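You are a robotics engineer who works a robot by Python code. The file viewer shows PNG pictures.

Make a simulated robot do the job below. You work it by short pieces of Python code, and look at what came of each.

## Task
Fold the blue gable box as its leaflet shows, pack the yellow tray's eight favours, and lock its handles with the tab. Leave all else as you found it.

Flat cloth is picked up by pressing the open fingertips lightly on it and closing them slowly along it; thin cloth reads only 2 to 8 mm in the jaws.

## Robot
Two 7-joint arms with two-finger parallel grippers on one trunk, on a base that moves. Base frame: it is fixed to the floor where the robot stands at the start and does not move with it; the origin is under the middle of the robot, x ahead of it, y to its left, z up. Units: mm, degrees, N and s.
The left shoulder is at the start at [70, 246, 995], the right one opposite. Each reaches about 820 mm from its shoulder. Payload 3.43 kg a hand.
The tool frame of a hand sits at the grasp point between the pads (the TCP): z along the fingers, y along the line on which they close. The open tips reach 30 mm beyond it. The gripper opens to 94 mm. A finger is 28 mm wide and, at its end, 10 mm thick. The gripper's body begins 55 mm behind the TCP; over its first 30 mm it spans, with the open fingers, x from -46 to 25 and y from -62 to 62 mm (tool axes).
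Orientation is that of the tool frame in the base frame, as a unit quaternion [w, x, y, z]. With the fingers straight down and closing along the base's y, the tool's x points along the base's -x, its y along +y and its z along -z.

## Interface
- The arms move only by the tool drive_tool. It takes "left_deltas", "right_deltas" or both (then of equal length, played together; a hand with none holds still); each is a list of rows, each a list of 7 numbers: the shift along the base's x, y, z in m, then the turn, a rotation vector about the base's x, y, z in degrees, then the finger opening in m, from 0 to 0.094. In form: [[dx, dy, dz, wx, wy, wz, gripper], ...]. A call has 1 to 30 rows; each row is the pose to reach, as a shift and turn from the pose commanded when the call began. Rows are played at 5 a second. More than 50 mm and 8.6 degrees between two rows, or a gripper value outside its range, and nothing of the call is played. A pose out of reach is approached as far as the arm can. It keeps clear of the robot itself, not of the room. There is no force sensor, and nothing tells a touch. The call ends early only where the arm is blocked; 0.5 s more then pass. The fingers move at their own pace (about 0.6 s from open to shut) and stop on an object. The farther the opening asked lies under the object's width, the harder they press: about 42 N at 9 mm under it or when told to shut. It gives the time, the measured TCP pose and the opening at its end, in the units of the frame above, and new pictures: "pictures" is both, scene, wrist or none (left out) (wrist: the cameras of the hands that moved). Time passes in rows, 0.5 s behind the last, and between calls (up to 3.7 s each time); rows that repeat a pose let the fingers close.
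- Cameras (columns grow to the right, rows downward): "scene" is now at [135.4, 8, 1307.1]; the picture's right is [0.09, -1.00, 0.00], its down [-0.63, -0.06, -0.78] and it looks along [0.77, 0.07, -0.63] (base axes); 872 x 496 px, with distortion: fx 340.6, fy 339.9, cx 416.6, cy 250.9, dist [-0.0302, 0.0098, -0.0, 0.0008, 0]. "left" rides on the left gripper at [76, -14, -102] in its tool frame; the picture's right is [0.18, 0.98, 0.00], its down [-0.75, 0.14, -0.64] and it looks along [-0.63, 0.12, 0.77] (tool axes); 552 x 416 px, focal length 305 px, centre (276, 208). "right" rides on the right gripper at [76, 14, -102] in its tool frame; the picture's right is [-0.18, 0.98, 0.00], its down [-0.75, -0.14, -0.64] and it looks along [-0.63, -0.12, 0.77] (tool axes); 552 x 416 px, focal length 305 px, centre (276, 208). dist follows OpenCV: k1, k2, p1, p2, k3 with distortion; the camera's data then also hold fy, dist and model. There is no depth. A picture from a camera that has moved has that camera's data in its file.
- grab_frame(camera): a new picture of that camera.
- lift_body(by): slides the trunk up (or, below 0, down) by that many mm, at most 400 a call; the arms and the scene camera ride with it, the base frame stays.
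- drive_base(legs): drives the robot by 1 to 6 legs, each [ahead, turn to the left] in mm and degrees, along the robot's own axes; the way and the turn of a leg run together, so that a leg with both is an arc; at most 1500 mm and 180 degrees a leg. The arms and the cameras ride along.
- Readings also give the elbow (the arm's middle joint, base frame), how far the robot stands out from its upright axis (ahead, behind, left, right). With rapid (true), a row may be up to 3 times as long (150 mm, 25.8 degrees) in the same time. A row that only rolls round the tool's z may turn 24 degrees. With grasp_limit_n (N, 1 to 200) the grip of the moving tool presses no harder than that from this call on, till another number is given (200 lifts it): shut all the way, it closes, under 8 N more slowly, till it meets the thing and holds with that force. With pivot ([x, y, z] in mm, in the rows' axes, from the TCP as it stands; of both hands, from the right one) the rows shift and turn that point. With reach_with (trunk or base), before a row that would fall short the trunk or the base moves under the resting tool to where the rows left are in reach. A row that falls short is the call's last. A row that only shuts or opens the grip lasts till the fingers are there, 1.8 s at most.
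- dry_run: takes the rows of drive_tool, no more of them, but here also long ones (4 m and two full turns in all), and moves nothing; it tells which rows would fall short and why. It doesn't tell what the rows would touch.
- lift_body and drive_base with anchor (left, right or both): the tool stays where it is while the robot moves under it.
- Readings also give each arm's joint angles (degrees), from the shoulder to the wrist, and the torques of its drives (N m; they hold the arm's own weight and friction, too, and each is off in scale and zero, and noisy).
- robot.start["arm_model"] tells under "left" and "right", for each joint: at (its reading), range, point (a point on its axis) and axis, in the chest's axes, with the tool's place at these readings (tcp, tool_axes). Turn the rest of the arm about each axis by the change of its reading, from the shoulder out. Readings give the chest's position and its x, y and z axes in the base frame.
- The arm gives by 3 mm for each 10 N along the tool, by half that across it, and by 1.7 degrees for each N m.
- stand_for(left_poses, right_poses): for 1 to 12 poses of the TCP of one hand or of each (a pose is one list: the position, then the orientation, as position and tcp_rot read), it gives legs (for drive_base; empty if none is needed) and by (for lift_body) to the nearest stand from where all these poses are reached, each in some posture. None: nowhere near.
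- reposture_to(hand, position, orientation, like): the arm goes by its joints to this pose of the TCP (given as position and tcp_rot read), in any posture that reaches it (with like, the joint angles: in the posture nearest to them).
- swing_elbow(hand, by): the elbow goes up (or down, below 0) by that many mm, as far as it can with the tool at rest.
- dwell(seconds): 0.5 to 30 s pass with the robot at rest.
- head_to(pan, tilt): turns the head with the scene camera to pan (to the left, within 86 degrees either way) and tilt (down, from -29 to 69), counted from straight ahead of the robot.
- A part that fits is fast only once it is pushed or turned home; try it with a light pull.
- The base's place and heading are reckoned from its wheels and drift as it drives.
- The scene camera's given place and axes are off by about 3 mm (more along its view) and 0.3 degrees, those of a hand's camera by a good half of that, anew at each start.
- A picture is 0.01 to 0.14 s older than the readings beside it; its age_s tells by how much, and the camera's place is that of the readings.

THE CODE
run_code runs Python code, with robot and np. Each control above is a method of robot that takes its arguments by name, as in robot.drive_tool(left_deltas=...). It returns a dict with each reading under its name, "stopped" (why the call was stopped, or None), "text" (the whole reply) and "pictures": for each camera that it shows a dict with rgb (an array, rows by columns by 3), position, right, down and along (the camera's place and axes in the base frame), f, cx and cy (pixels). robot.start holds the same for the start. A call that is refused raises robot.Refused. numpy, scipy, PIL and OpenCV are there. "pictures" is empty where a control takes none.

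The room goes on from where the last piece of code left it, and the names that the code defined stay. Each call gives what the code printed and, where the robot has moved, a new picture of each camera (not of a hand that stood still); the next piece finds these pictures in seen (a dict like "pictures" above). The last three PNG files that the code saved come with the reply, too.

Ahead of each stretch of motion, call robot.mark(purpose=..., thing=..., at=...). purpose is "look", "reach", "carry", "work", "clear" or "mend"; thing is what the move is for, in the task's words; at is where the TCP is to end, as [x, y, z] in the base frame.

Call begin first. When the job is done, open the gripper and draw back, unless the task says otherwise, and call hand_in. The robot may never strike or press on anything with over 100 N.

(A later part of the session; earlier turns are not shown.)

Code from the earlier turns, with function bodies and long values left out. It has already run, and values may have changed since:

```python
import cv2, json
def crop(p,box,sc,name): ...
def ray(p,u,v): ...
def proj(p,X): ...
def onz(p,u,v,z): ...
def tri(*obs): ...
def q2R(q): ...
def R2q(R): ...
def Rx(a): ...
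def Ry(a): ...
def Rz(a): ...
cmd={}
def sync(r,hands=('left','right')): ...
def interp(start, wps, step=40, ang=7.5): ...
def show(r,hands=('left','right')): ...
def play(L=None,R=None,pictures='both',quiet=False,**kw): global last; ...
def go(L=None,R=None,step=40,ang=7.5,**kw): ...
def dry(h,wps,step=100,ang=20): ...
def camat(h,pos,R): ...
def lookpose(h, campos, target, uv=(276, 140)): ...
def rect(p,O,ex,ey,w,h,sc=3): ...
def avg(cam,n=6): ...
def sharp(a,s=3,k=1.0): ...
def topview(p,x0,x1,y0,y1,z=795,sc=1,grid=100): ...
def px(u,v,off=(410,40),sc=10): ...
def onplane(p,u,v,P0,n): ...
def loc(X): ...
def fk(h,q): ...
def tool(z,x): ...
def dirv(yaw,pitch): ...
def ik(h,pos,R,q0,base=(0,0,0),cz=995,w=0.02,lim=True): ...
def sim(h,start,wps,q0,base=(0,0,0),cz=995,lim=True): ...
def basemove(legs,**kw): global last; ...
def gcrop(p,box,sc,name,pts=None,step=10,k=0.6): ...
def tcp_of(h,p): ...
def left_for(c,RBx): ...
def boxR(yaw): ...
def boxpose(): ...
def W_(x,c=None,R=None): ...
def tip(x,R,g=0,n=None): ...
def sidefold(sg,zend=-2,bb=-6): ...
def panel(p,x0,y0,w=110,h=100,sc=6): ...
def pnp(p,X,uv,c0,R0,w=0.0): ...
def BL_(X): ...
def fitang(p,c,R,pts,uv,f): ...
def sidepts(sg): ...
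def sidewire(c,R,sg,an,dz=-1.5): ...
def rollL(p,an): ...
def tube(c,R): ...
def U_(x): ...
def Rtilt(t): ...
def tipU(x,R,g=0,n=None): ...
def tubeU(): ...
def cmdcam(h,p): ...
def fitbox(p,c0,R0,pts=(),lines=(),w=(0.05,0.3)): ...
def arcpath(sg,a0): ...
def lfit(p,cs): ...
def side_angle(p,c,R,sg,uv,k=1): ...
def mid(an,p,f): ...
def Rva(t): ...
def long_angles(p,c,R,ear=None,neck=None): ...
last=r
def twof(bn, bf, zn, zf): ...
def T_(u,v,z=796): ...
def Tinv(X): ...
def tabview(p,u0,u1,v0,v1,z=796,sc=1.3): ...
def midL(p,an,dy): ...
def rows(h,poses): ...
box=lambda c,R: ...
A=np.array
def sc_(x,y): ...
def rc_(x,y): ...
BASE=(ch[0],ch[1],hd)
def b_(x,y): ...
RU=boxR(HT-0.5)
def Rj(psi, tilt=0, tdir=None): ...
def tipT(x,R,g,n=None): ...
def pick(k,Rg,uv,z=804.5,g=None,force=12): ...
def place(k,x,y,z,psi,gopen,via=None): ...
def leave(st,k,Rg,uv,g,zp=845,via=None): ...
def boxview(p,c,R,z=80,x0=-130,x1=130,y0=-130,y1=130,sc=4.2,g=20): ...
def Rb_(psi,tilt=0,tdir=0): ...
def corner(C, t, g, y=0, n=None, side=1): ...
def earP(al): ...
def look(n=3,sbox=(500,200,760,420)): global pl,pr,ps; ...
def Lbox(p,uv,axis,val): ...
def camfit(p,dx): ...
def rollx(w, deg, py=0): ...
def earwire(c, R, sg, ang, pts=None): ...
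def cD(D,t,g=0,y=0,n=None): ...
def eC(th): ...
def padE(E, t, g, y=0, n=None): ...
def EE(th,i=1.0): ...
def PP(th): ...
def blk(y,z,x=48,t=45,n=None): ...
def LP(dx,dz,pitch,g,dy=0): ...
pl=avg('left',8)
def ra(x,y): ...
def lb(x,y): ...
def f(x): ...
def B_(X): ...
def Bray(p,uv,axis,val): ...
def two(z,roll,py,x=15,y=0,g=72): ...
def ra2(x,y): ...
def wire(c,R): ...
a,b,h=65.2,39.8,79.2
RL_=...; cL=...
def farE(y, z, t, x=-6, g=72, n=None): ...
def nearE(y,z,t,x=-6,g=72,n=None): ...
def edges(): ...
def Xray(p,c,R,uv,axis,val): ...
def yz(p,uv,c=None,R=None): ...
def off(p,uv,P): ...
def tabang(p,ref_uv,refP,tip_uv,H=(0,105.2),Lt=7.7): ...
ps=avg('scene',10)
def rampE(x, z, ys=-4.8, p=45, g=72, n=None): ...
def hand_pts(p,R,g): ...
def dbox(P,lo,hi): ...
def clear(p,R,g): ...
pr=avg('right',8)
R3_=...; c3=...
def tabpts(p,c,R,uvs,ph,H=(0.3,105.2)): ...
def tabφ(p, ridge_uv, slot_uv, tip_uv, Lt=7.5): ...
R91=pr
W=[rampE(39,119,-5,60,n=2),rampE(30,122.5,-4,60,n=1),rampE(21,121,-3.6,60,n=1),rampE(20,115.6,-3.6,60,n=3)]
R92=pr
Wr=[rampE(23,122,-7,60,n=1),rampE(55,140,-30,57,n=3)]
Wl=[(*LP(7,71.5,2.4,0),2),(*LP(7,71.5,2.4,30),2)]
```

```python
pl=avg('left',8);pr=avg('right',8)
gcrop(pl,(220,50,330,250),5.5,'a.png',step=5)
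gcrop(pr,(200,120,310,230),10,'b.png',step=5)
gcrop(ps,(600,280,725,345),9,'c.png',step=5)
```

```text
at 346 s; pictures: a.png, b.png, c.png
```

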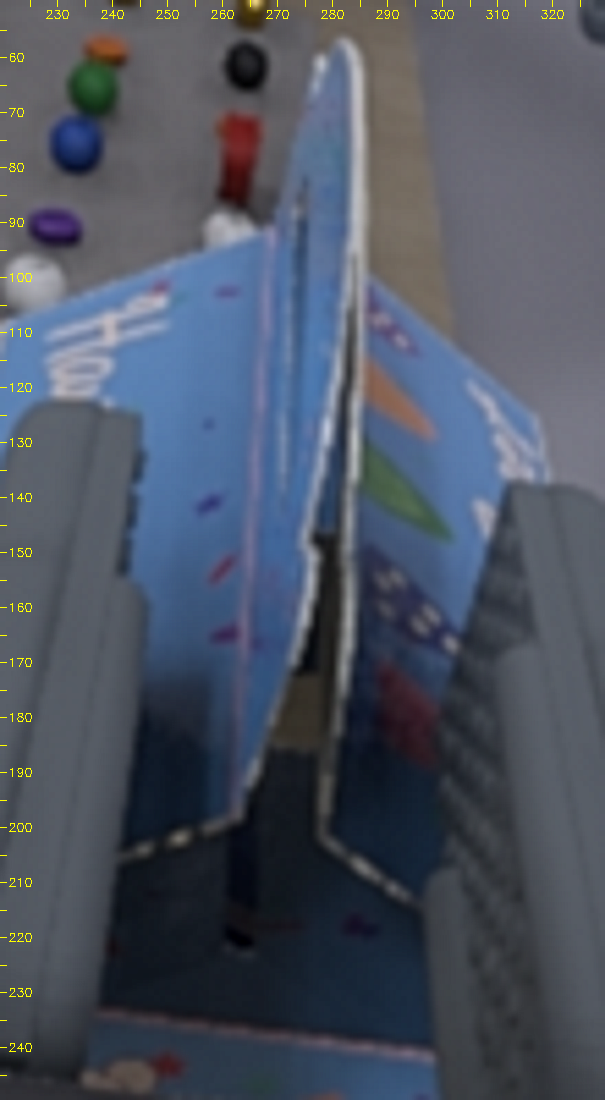

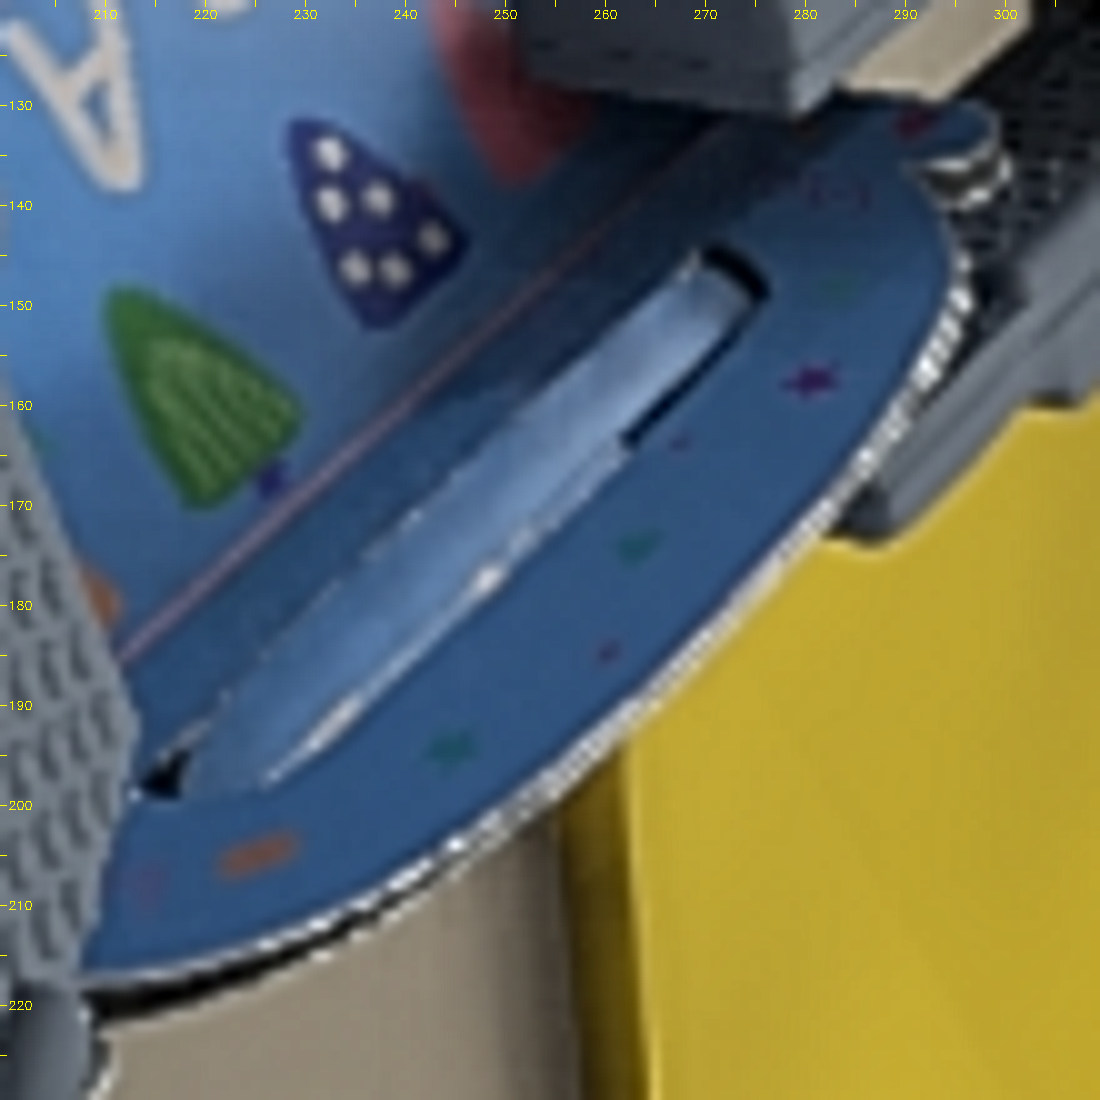

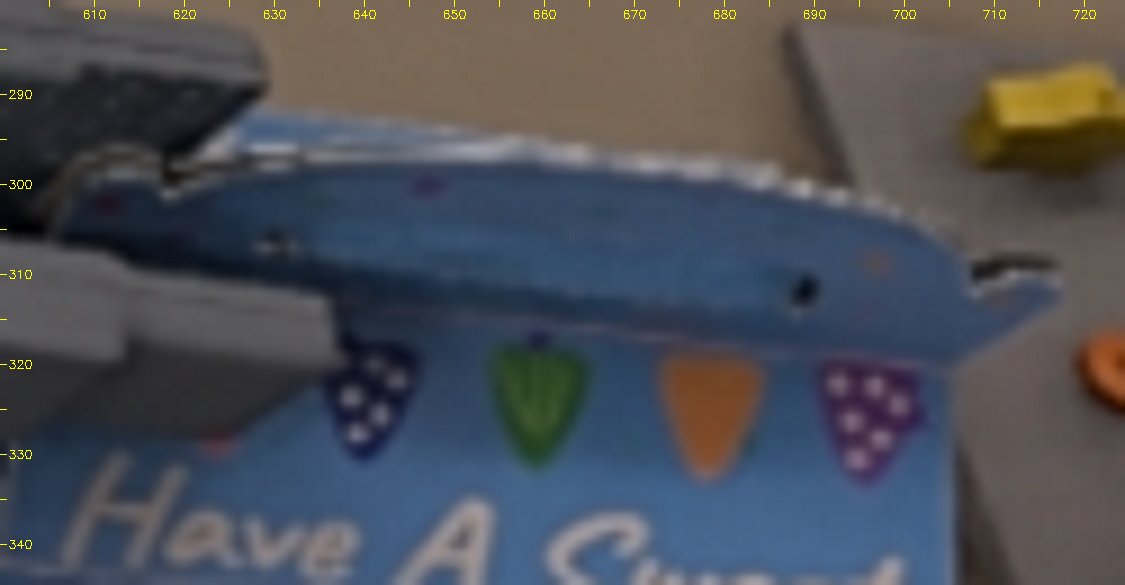

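```python
La=pl;Ra_=pr
r=robot.dwell(seconds=1.0);print(r['time_s'])
pl=avg('left',8);pr=avg('right',8)
def flow(p0,p1,box):
    g0=cv2.cvtColor(p0['rgb'],cv2.COLOR_RGB2GRAY).astype(np.float32)[box[1]:box[3],box[0]:box[2]];g1=cv2.cvtColor(p1['rgb'],cv2.COLOR_RGB2GRAY).astype(np.float32)[box[1]:box[3],box[0]:box[2]]
    M=np.eye(2,3,dtype=np.float32);cv2.findTransformECC(g0,g1,M,cv2.MOTION_TRANSLATION,(3,100,1e-6),None,1);return np.round(M[:,2],2)
for nm,bx in(('far ridge end',(245,185,268,212)),('near ridge end',(274,185,296,218)),('top',(268,50,295,80)),('jig',(40,30,140,100)),('rim',(240,228,298,248))): print(nm,flow(La,pl,bx))
gcrop(pl,(220,50,330,250),5.5,'a.png',step=5)
gcrop(pr,(200,120,310,230),10,'b.png',step=5)
c4,R4=fitbox(pl,cL,RL_,pts=[((a,b,h),(219.3,108.7))],lines=[((a,-b,h),(-a,-b,h),(317.5,126)),((-a,b,h),(-a,-b,h),(240,233.6)),((-a,b,h),(-a,-b,h),(297,241.2))])
for nm,uv in(('far',(263,198.5)),('near',(278.3,201.5))): 
    X=Xray(pl,c4,R4,uv,0,-63.5);print(nm,X,np.degrees(np.arctan2(39.8-abs(X[1]),X[2]-79.2)),np.hypot(39.8-abs(X[1]),X[2]-79.2))
```

```text
346.8
far ridge end [-0.09  0.05]
near ridge end [0.04 0.08]
top [-0.07  0.13]
jig [-0.07  0.05]
rim [-0.26  0.05]
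shift [-1.68 -0.27  2.87] turn [-0.35  0.89 -0.25] res [ 0.08 -0.06 -0.08 -0.09  0.07]
far [-63.5   2.7 101.5] 58.99084270126932 43.28625647939539
near [-63.5  -4.1 101. ] 58.58991391053734 41.829774084974446
at 347 s; pictures: scene, a.png, b.png
```

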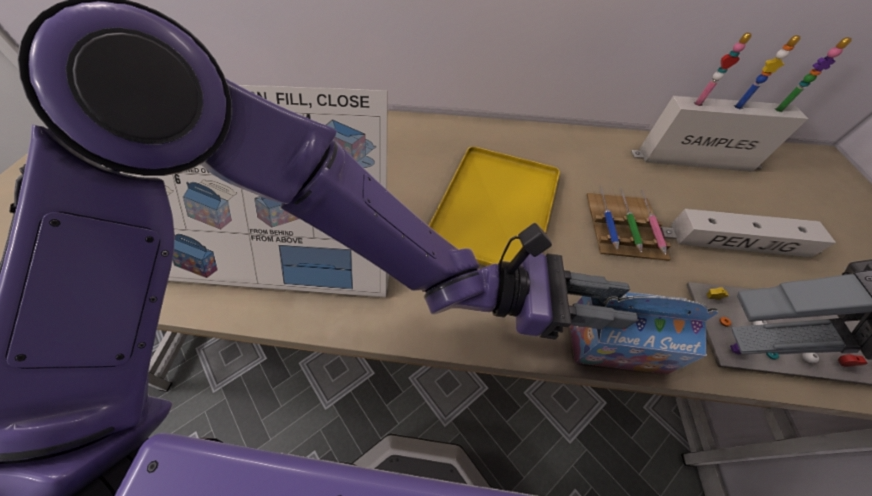

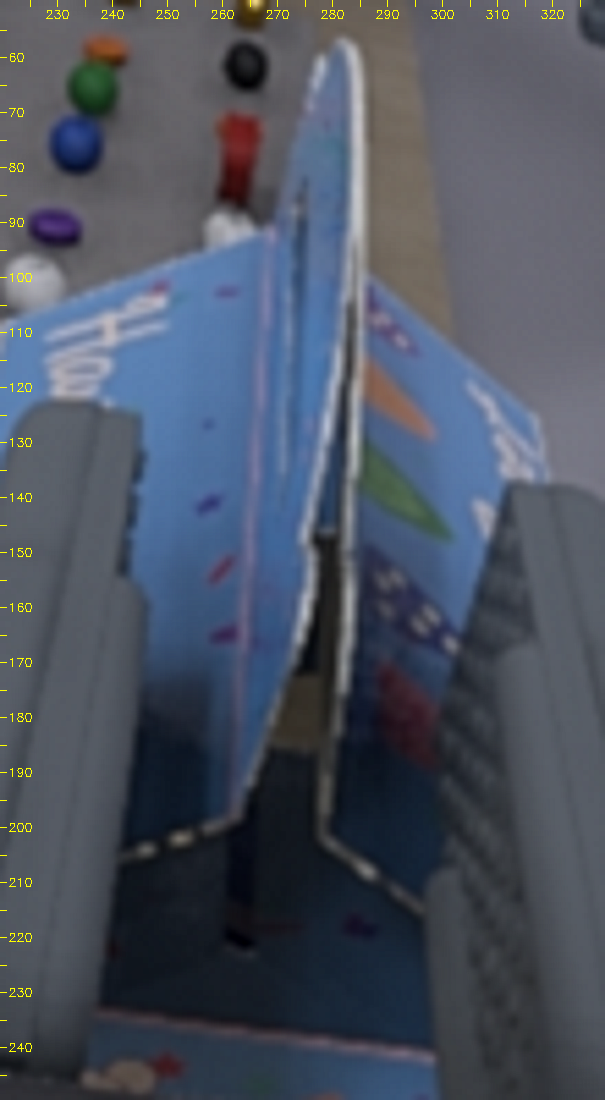

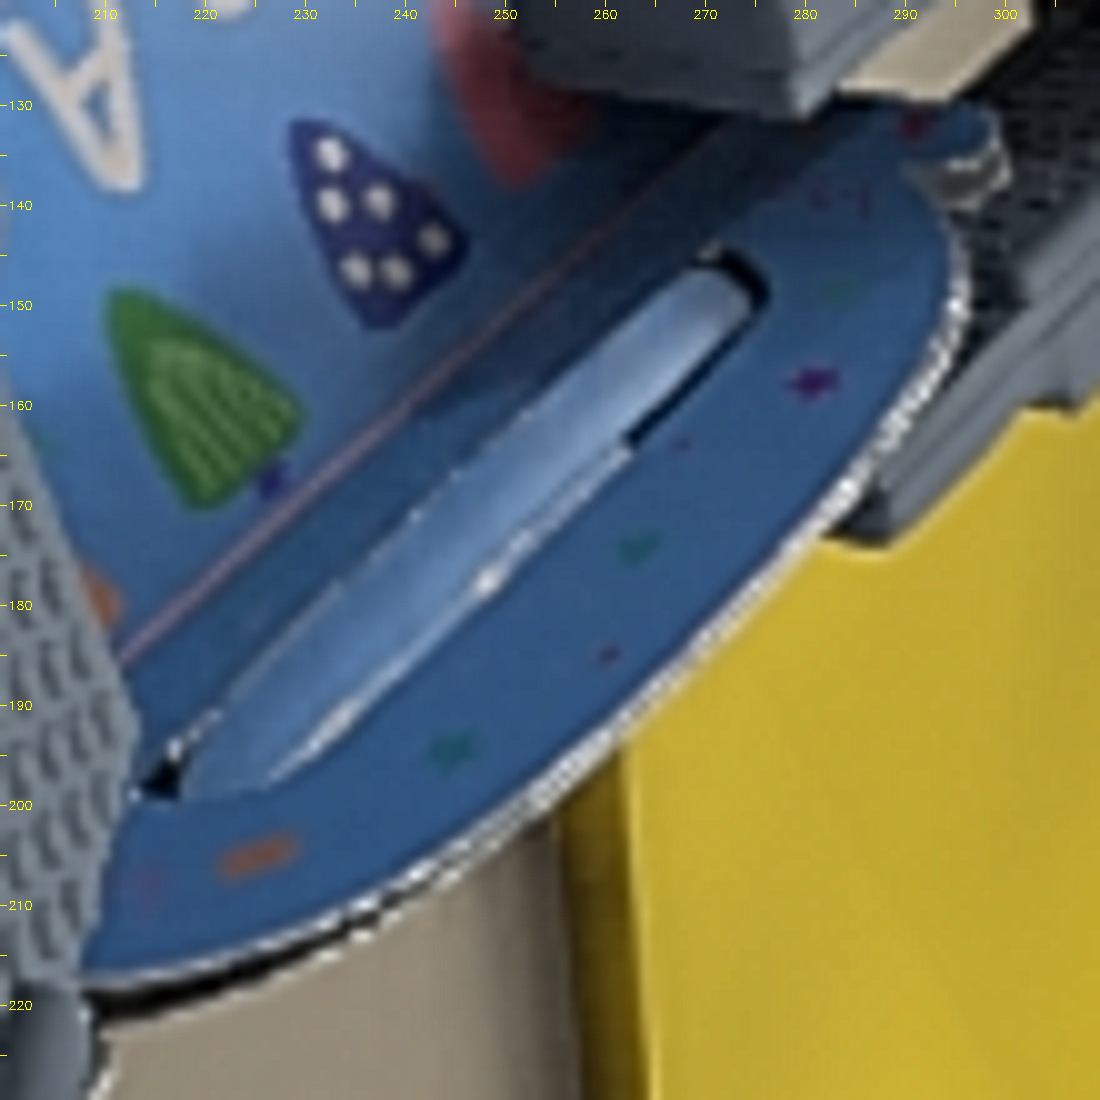

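```python
pr=avg('right',12);R94=pr
c5,R5=fitbox(pr,c3,R3_,pts=[((a,-b,h),(125.3,167.7)),((-a,-b,h),(249.7,84.3)),((a,-b,0),(64.5,151.5))],w=(0.1,1.0))
def top(thF=59,thB=59,ph=94,hole=11.3,hinge=12.5,L=42.3):
    rF=A([39.8-L*np.sin(np.radians(thF)),79.2+0.8+L*np.cos(np.radians(thF))]);rB=A([-39.8+L*np.sin(np.radians(thB)),79.2+0.8+L*np.cos(np.radians(thB))])
    al=np.arcsin((rF[0]-rB[0]-0.6)/72);uF=A([-np.sin(al),np.cos(al)]);uB=A([np.sin(al),np.cos(al)])
    H=rF+hinge*uF;t=A([-np.sin(np.radians(ph)+al),np.cos(np.radians(ph)+al)])
    ol=[(37.2,0),(37.2,.9),(35.3,4.4),(32.8,6.2),(28.6,6.9),(15,7.5)];ol=ol+[(-x,s) for x,s in ol[::-1]]
    P=lambda x,q:c5+R5.apply([x,q[0],q[1]])
    print('tab tip',np.round(H+7.5*t,1),'hole edge',np.round(rB+hole*uB,1))
    return [A([P(63,rB),P(-63,rB)]),A([P(41,rB+hole*uB),P(-41,rB+hole*uB)]),A([P(25,rB+20.1*uB),P(-25,rB+20.1*uB)]),A([P(x,H+s*t) for x,s in ol])]
gcrop(pr,(205,135,285,210),14,'a.png',step=5,k=0.9)
gcrop(pr,(205,135,285,210),14,'b.png',step=5,pts=top())
print(B_(pr['position']))
```

```text
shift [0.04 1.4  0.01] turn [0.08 0.53 0.32] res [ 0.2  -0.17 -0.02  0.12 -0.22  0.1 ]
tab tip [ -5. 113.] hole edge [ -2.5 113. ]
[ 138.85 -118.9   256.  ]
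at 347 s; pictures: a.png, b.png
```

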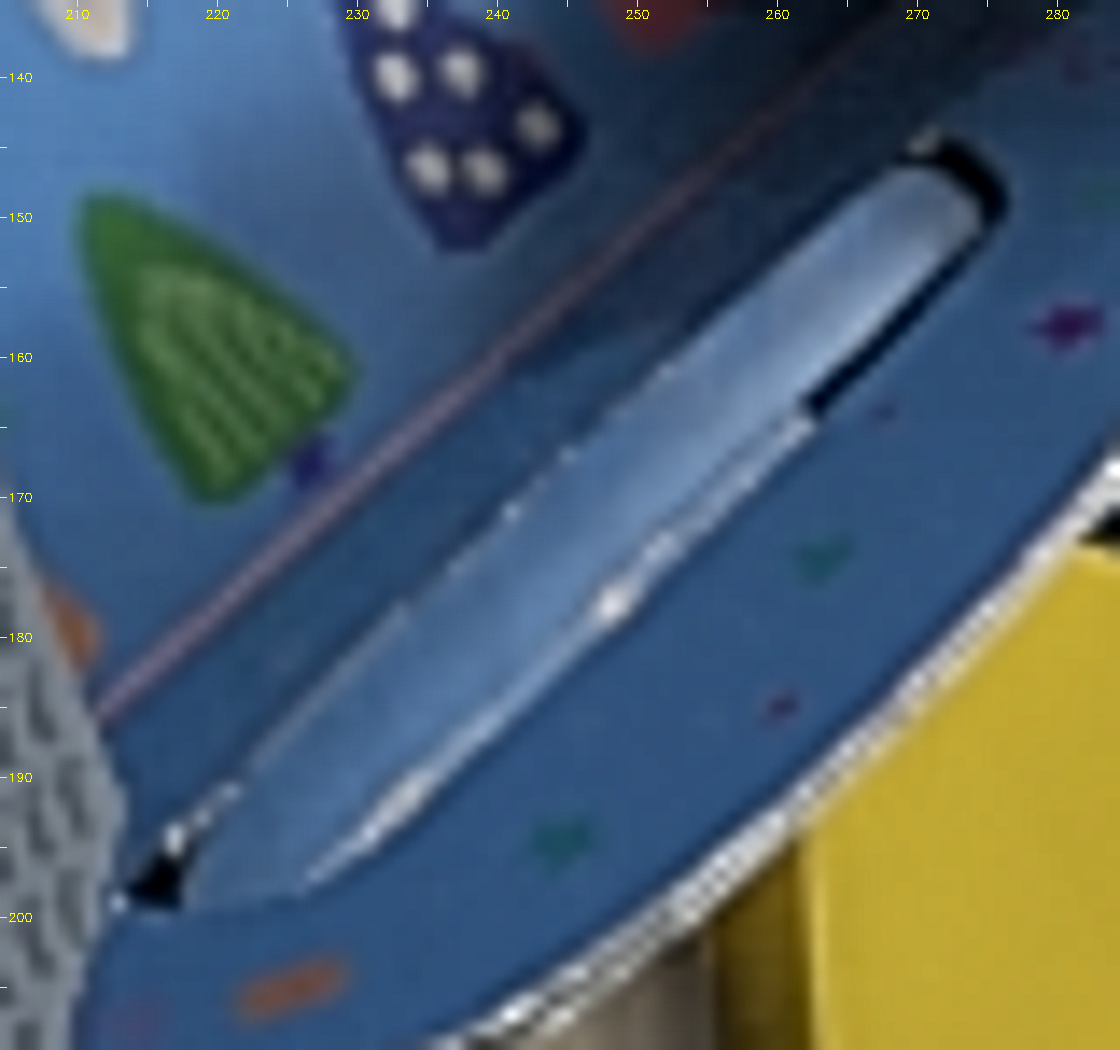

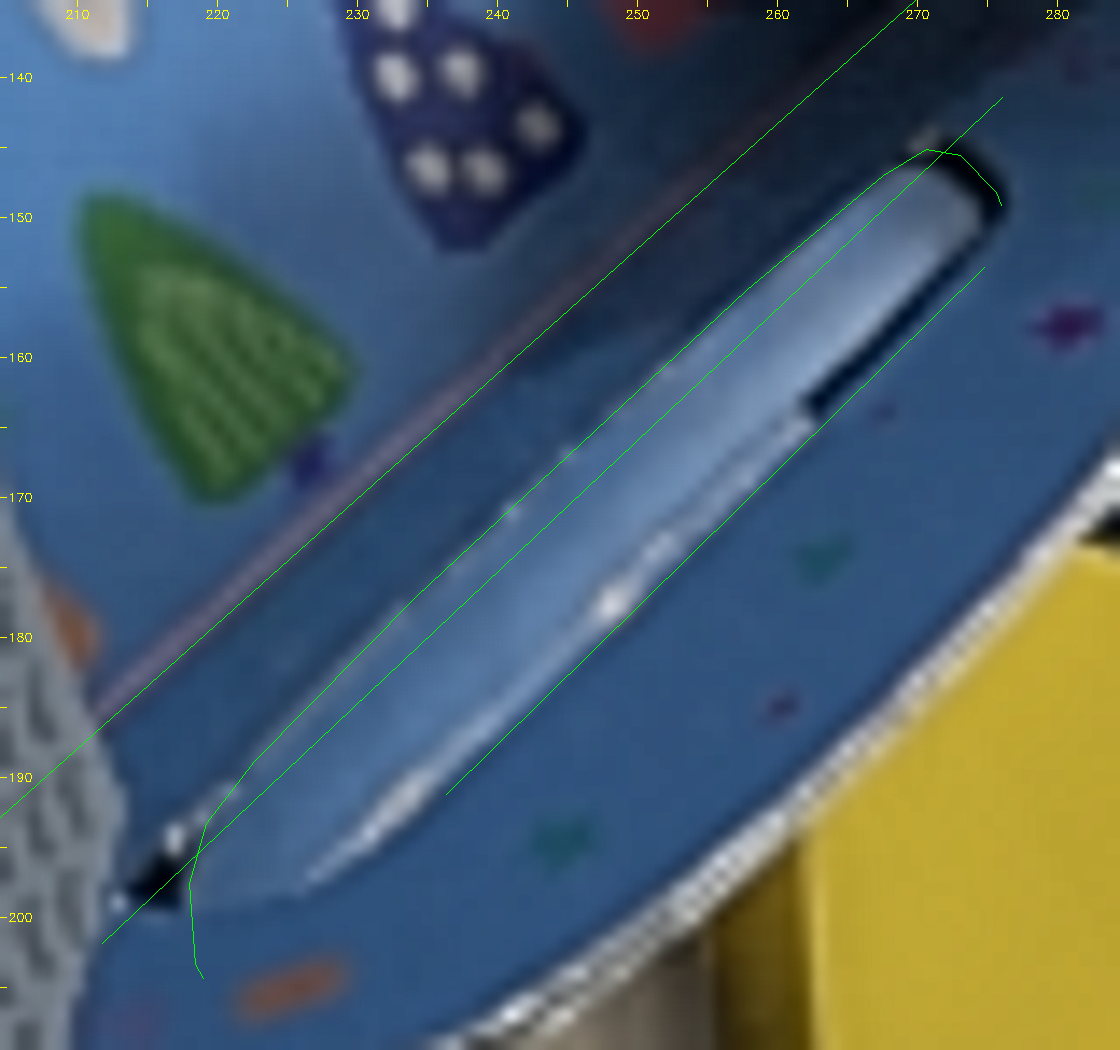

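```python
w=LP(7,64.5,2.4,0)
robot.mark(purpose='work',thing='creases at the foot of the handles',at=[float(v) for v in w[0]])
go(L=[(*LP(7,70,2.4,16),2),(*LP(7,65.5,2.4,7),3),(*w,2),(*w,7)],pictures='none')
look(4);L95=pl;R95=pr
Rl=q2R(last['left_tcp_rot']);print('left tip',B_(A(last['left_position'])+30*Rl.apply([0,0,1])),RU.inv().apply(Rl.apply([0,0,1])))
gcrop(pr,(200,100,310,230),8,'c.png',step=5)
```

```text
left [728.5, -801.2, 910.6] w 1.2 z [0.26, -0.97, -0.02] x [-0.0, -0.03, 1.0] J [130.5, -3.0, 45.7, 116.0, 133.6, -58.8, 18.5] elb [585.2, -415.8, 1163.7] err [-0.26 -0.21  4.51]
t 350.7 stopped None chest [342.9, -696.3, 995.1] base [346.5, -695.8, 14.2]
right tip in box [ 35.8 -43.3 173. ] cmd [ 35.  -43.7 170.8]
TQ R [5.29, -6.36, 5.51, 0.07, 0.71, 0.64, 0.08] L [7.42, 0.7, -0.73, 0.48, 0.0, 1.83, 0.1] wL 1.2
left tip [-35.85  -0.36 111.38] [ 1.    0.01 -0.02]
at 351 s; pictures: scene, left, a.png, b.png, c.png
```

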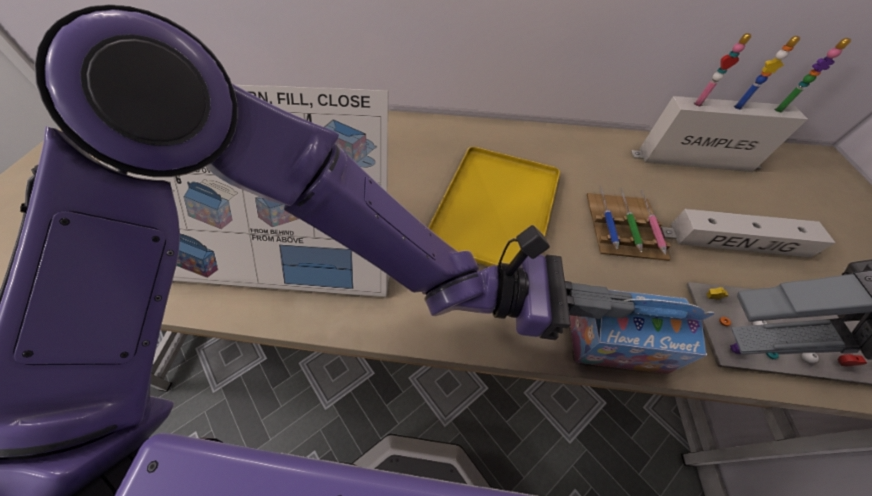

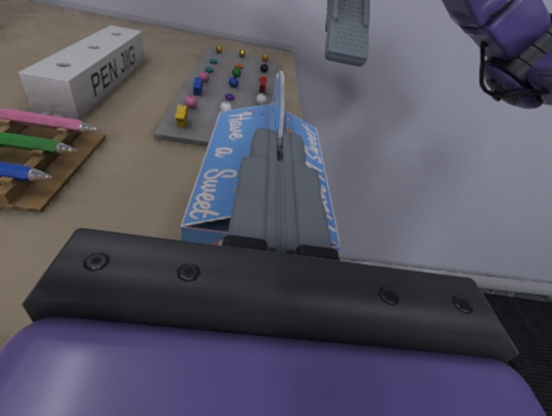

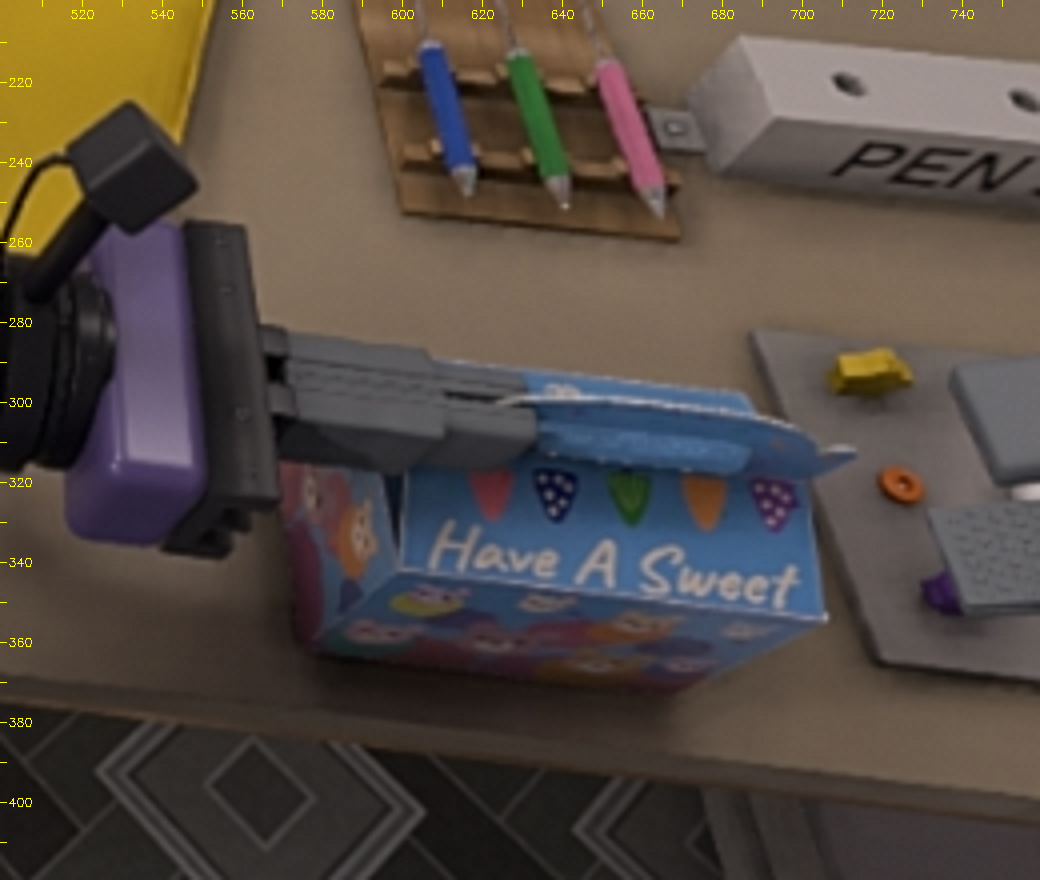

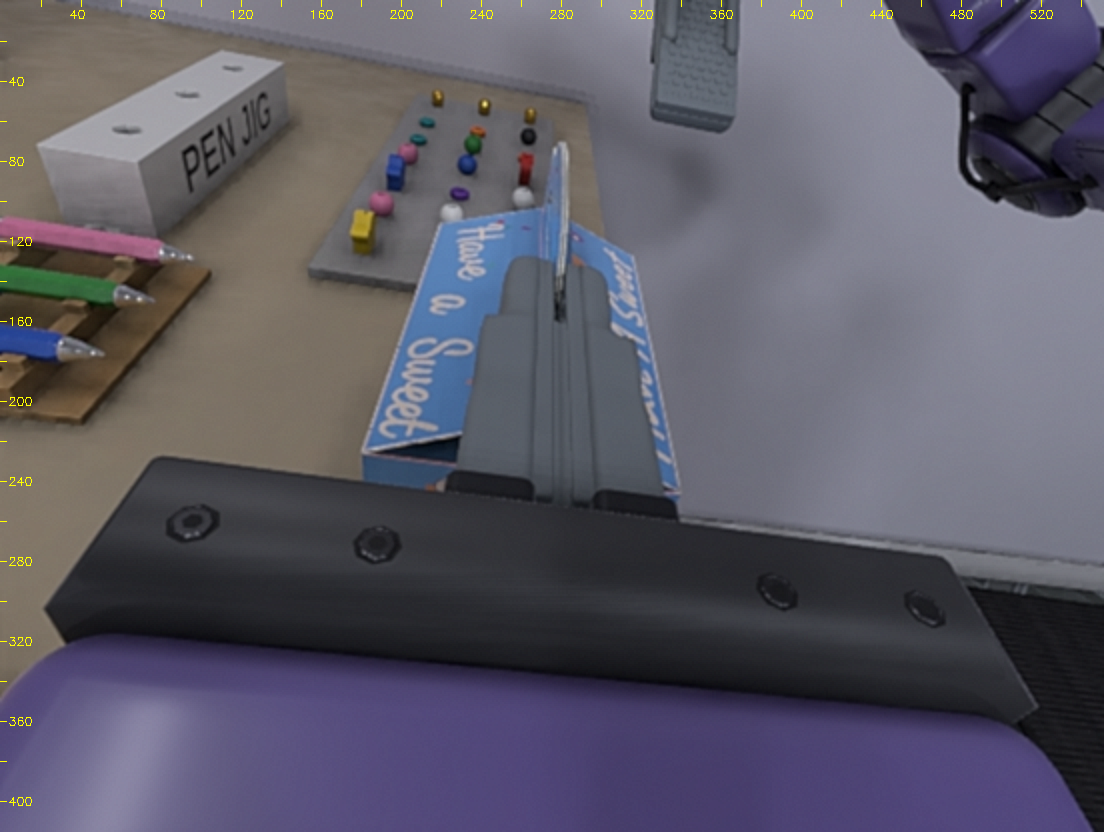

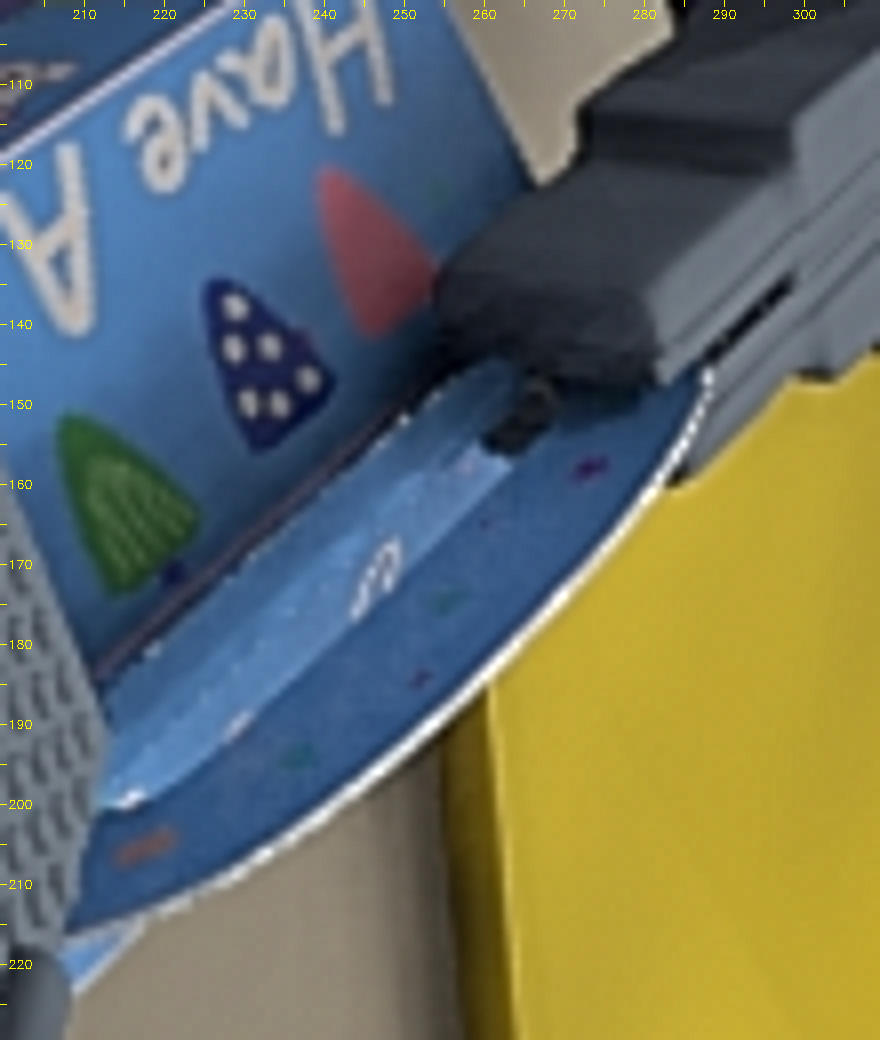

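```python
w=LP(7,61.5,4.2,0)
robot.mark(purpose='work',thing='creases at the foot of the handles',at=[float(v) for v in w[0]])
go(L=[(*w,2),(*w,6)],pictures='both')
print(last['left_joint torques']);L96=last['pictures']['left'];gcrop(L96,(160,50,360,260),4,'d.png')
w=LP(7,72,2.4,26)
robot.mark(purpose='clear',thing='handles of the blue gable box',at=[float(v) for v in w[0]])
go(L=[(*LP(7,70,2.4,0),2),(*w,2)],pictures='none')
pl=avg('left',6);pr=avg('right',6)
gcrop(pl,(220,50,330,250),5.5,'a.png',step=5)
gcrop(pr,(200,120,310,230),10,'b.png',step=5)
```

```text
left [728.6, -801.2, 910.5] w 1.2 z [0.26, -0.97, -0.03] x [0.0, -0.03, 1.0] J [130.7, -3.0, 45.7, 116.0, 133.4, -58.3, 18.7] elb [582.8, -417.2, 1169.8] err [-0.16 -0.21  7.41]
t 352.4 stopped None chest [342.5, -696.4, 995.1] base [346.5, -695.8, 14.2]
[5.25, -2.59, -3.58, 2.56, -0.1, 3.52, 0.08]
left [726.8, -801.0, 911.9] w 25.7 z [0.25, -0.97, -0.04] x [0.01, -0.04, 1.0] J [131.6, -2.4, 46.1, 116.8, 133.1, -57.1, 18.9] elb [583.7, -419.8, 1170.9] err [-1.96 -0.01 -1.69]
t 353.7 stopped None chest [344.5, -695.1, 994.2] base [346.5, -695.8, 14.2]
at 354 s; pictures: scene, left, d.png, a.png, b.png
```

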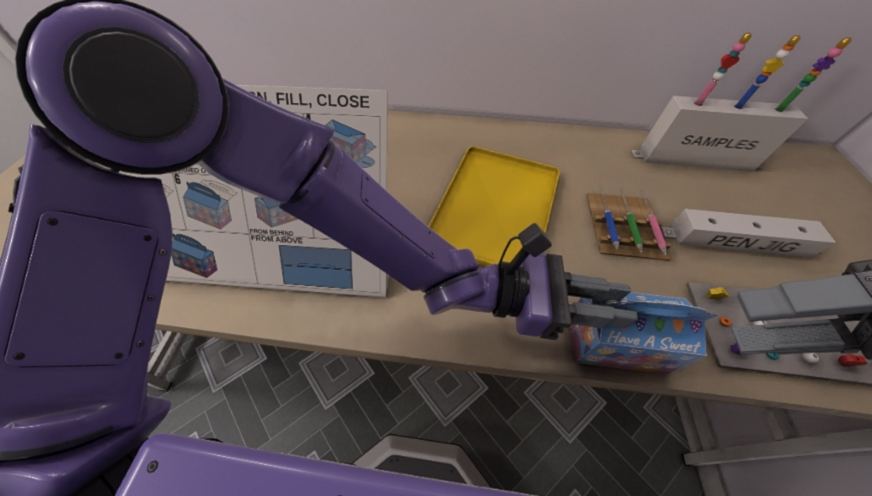

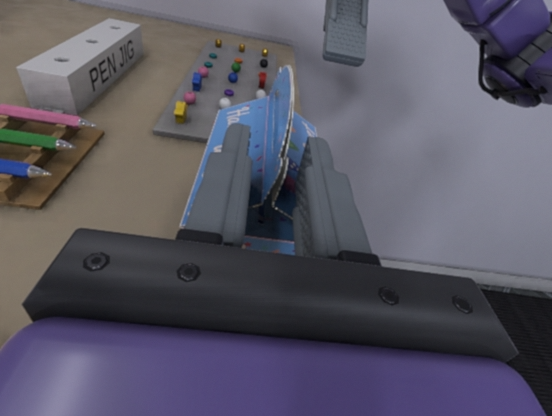

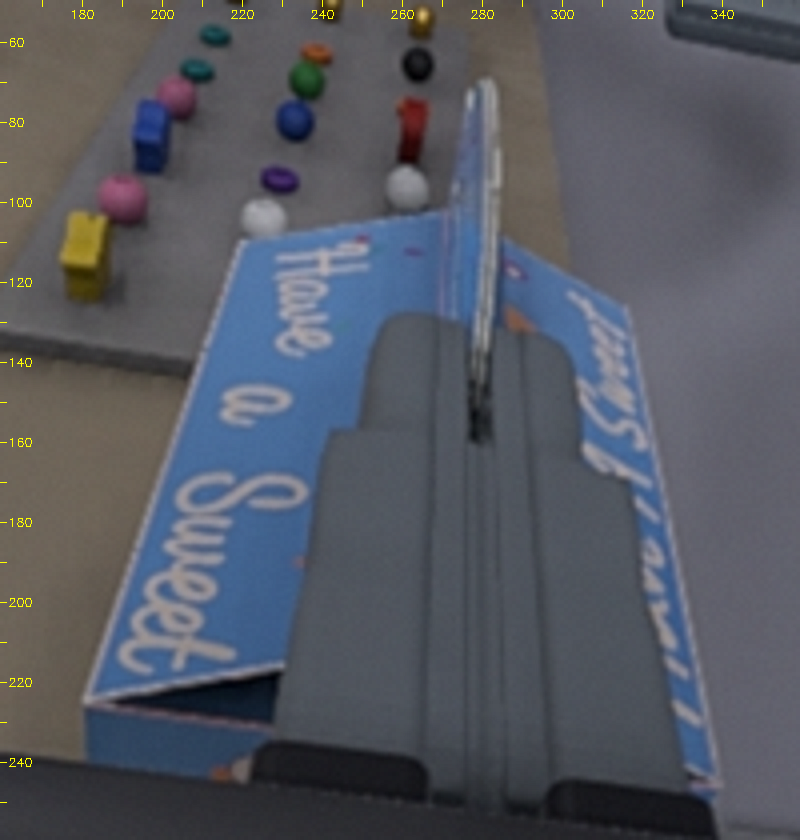

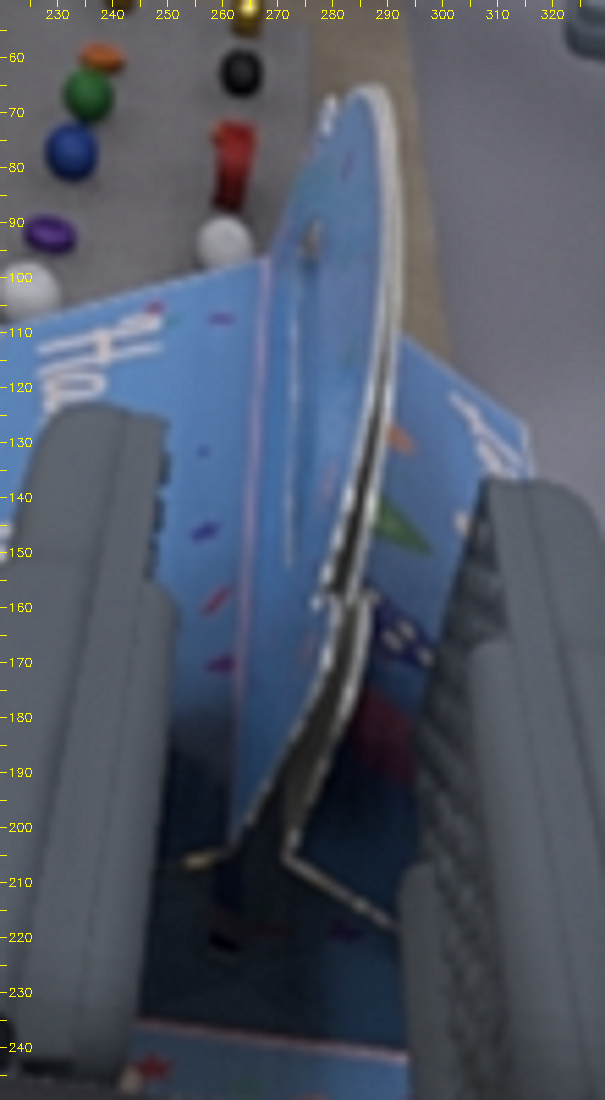

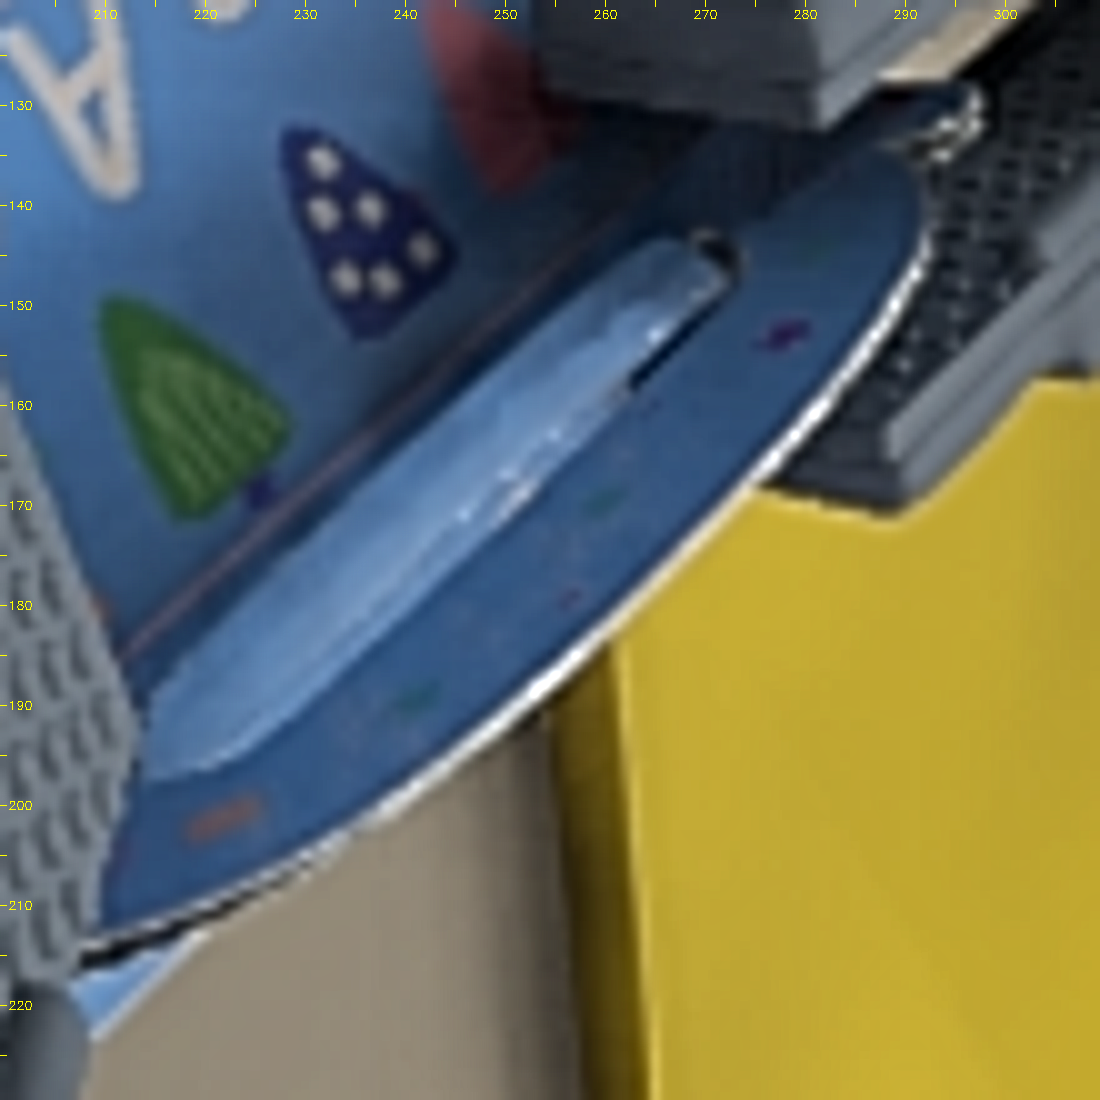

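```python
L97,R97=pl,pr
gcrop(pl,(170,50,340,250),5.5,'a.png',step=5)
def state(p,fit,far,near,topuv):
    c4,R4=fit
    o={}
    for nm,uv in(('far',far),('near',near)):
        X=Xray(p,c4,R4,uv,0,-63.5);o[nm]=X;print(nm,X,'roof',round(float(np.degrees(np.arctan2(39.8-(X[1] if nm=='far' else -X[1]),X[2]-79.2))),1))
    T=Xray(p,c4,R4,topuv,2,(o['far'][2]+o['near'][2])/2+35.5);print('top',T,'lean to near: far',np.degrees(np.arcsin((o['far'][1]-T[1]-0.3)/35.5)),'near',np.degrees(np.arcsin((o['near'][1]-T[1]+0.3)/35.5)))
f97=fitbox(pl,cL,RL_,pts=[((a,b,h),(218.6,109.3)),((-a,b,h),(179,226.5))],lines=[((a,-b,h),(-a,-b,h),(316,127.5)),((-a,b,h),(-a,-b,h),(246,235.3)),((-a,b,h),(-a,-b,h),(293,241.3))])
state(pl,f97,(261.7,204),(272,205.5),(291,100))
state(La,(c4,R4),(263,198.5),(278.3,201.5),(284.7,90))
tabφ(R95,(230,167.3),(250,173.3),(230,169.7))
```

```text
shift [ 0.16 -0.05  2.42] turn [-0.05  0.47  0.39] res [ 0.07 -0.03 -0.02  0.06 -0.05  0.06 -0.02]
far [-63.5   3.2  99.2] roof 61.3
near [-63.5  -1.5  99.2] roof 62.4
top [-29.3  -3.6 134.7] lean to near: far 10.550296287877385 near 3.8764742394775054
far [-63.5   2.8 101.4] roof 59.0
near [-63.5  -4.  101. ] roof 58.7
top [-28.4  -0.2 136.7] lean to near: far 4.361919389295529 near -5.658071394633425
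-0.08 -1.02 [ 0.6 -0.8] [(40, 7.12), (50, 5.83), (60, 4.59), (70, 3.43), (80, 2.4), (90, 1.53), (100, 0.83), (110, 0.34), (120, 0.07), (130, 0.03), (140, 0.21), (150, 0.61)]
at 354 s; pictures: a.png
```

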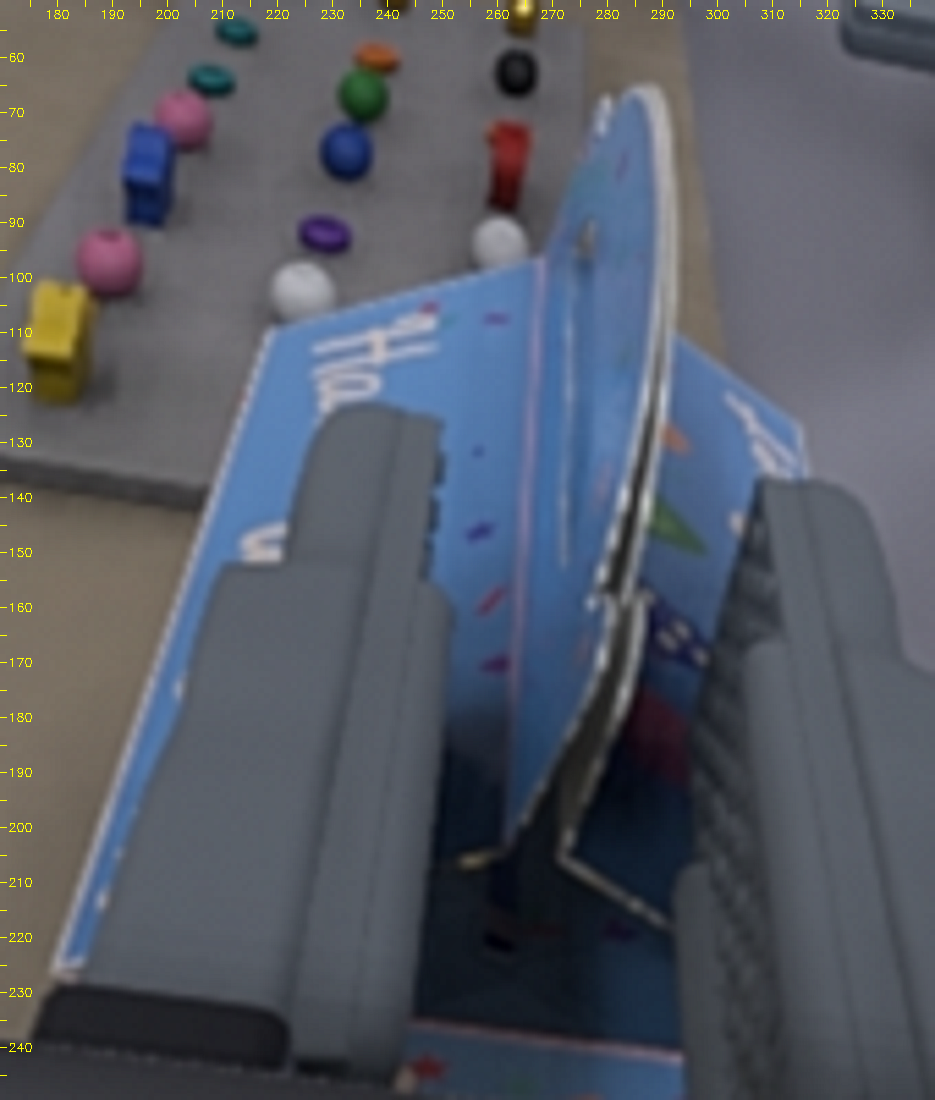

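```python
W=[tipU([24,-40,168],Rb_(32,26,10),72),tipU([8,-12,160],Rb_(74,10,70),72),farE(12,116,10,x=0),farE(0.5,96,10,x=0,n=3)]
C=[clear(*ps_) for ps_ in interp(cmd['right'],W)]
for c_ in C: print(c_)
sim('right',cmd['right'],W+[farE(-3.3,85.7,10,x=0)],last['right_joint angles'],BASE)
dry('right',W);
```

```text
[45.1, 24.2, 42.8, 84.9]
[46.2, 20.7, 42.6, 81.0]
[47.6, 17.9, 43.0, 77.5]
[49.4, 16.6, 44.1, 74.2]
[51.5, 17.3, 46.0, 71.3]
[53.9, 20.2, 48.7, 68.7]
[52.4, 19.2, 47.2, 65.8]
[51.7, 18.3, 46.2, 63.1]
[50.7, 17.4, 45.8, 60.4]
[52.4, 18.5, 46.0, 57.8]
[55.2, 21.2, 46.8, 55.2]
[58.1, 24.1, 48.1, 52.3]
[61.0, 28.4, 50.7, 48.0]
[48.6, 18.6, 38.4, 35.9]
[36.0, 13.6, 26.4, 26.8]
[23.4, 11.1, 15.4, 20.7]
[15.8, 7.2, 8.7, 20.7]
[8.3, 3.4, 4.4, 20.7]
[0.7, 0.0, 1.5, 20.7]
[ 136.   95.   78.  127.    1. -132.   63.] err 0.0 elb [  554. -1198.   994.] wr [ 752. -986. 1164.]
[ 132.   74.   78.  123.    2. -142.   37.] err 0.0 elb [  623. -1158.  1063.] wr [ 774. -879. 1175.]
[ 125.   75.   81.  129.   -5. -139.   22.] err 0.0 elb [  627. -1158.  1052.] wr [ 759. -861. 1138.]
[ 123.   77.   81.  133.   -9. -136.   21.] err 0.0 elb [  620. -1165.  1041.] wr [ 748. -864. 1118.]
[ 122.   78.   80.  135.  -12. -134.   20.] err 0.0 elb [  617. -1168.  1036.] wr [ 744. -865. 1107.]
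every row is in reach
at 354 s; pictures: scene
```

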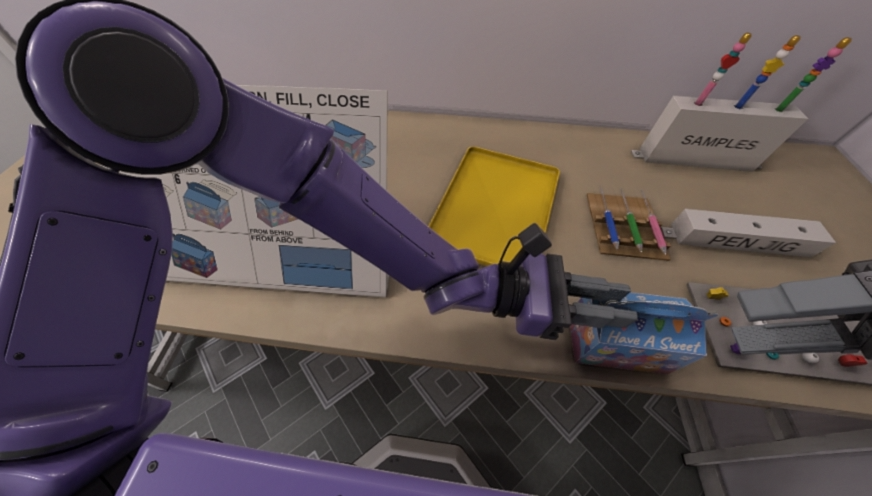

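```python
W=[tipU([24,-40,168],Rb_(32,26,10),72),tipU([8,-12,160],Rb_(74,10,70),72),farE(12,116,10,x=0),farE(1.5,96.5,10,x=0,n=3)]
Wl=[(*LP(7,70.5,2.4,16),2),(*LP(7,68.5,2.6,7),3),(*LP(7,68.5,2.6,0),2)]
robot.mark(purpose='reach',thing='crease at the foot of the front handle',at=[float(v) for v in W[-1][0]])
go(L=Wl,R=W,pictures='none',grasp_limit_n=40)
look(4);edges()
gcrop(pl,(220,50,320,170),8,'b.png')
```

```text
left [727.3, -802.0, 909.3] w 0.9 z [0.26, -0.97, -0.04] x [0.0, -0.04, 1.0] J [131.2, -3.1, 45.8, 116.4, 133.9, -58.2, 18.6] elb [584.6, -418.6, 1170.7] err [-1.46 -1.01 -0.79]
right [717.3, -872.1, 930.8] w 71.9 z [-0.17, -0.04, -0.98] x [0.24, -0.97, 0.0] J [125.5, 76.9, 77.8, 132.8, -9.4, -135.0, 20.2] elb [619.2, -1163.2, 1044.9] err [ 0.6  -0.05 -0.13]
t 358.4 stopped None chest [343.6, -695.8, 995.0] base [346.5, -695.8, 14.2]
right tip in box [  0.2 -34.3 102.8] cmd [ -0.  -34.7 102.9]
TQ R [10.04, -2.37, 5.3, -3.34, 0.12, 0.19, 0.02] L [9.17, 3.5, 1.82, -0.93, 0.03, 0.15, 0.09] wL 0.9
far edge [ 0.5  1.8 96.2] near edge [ -0.1 -70.4 109.3]
at 358 s; pictures: scene, right, left, a.png, c.png, b.png
```

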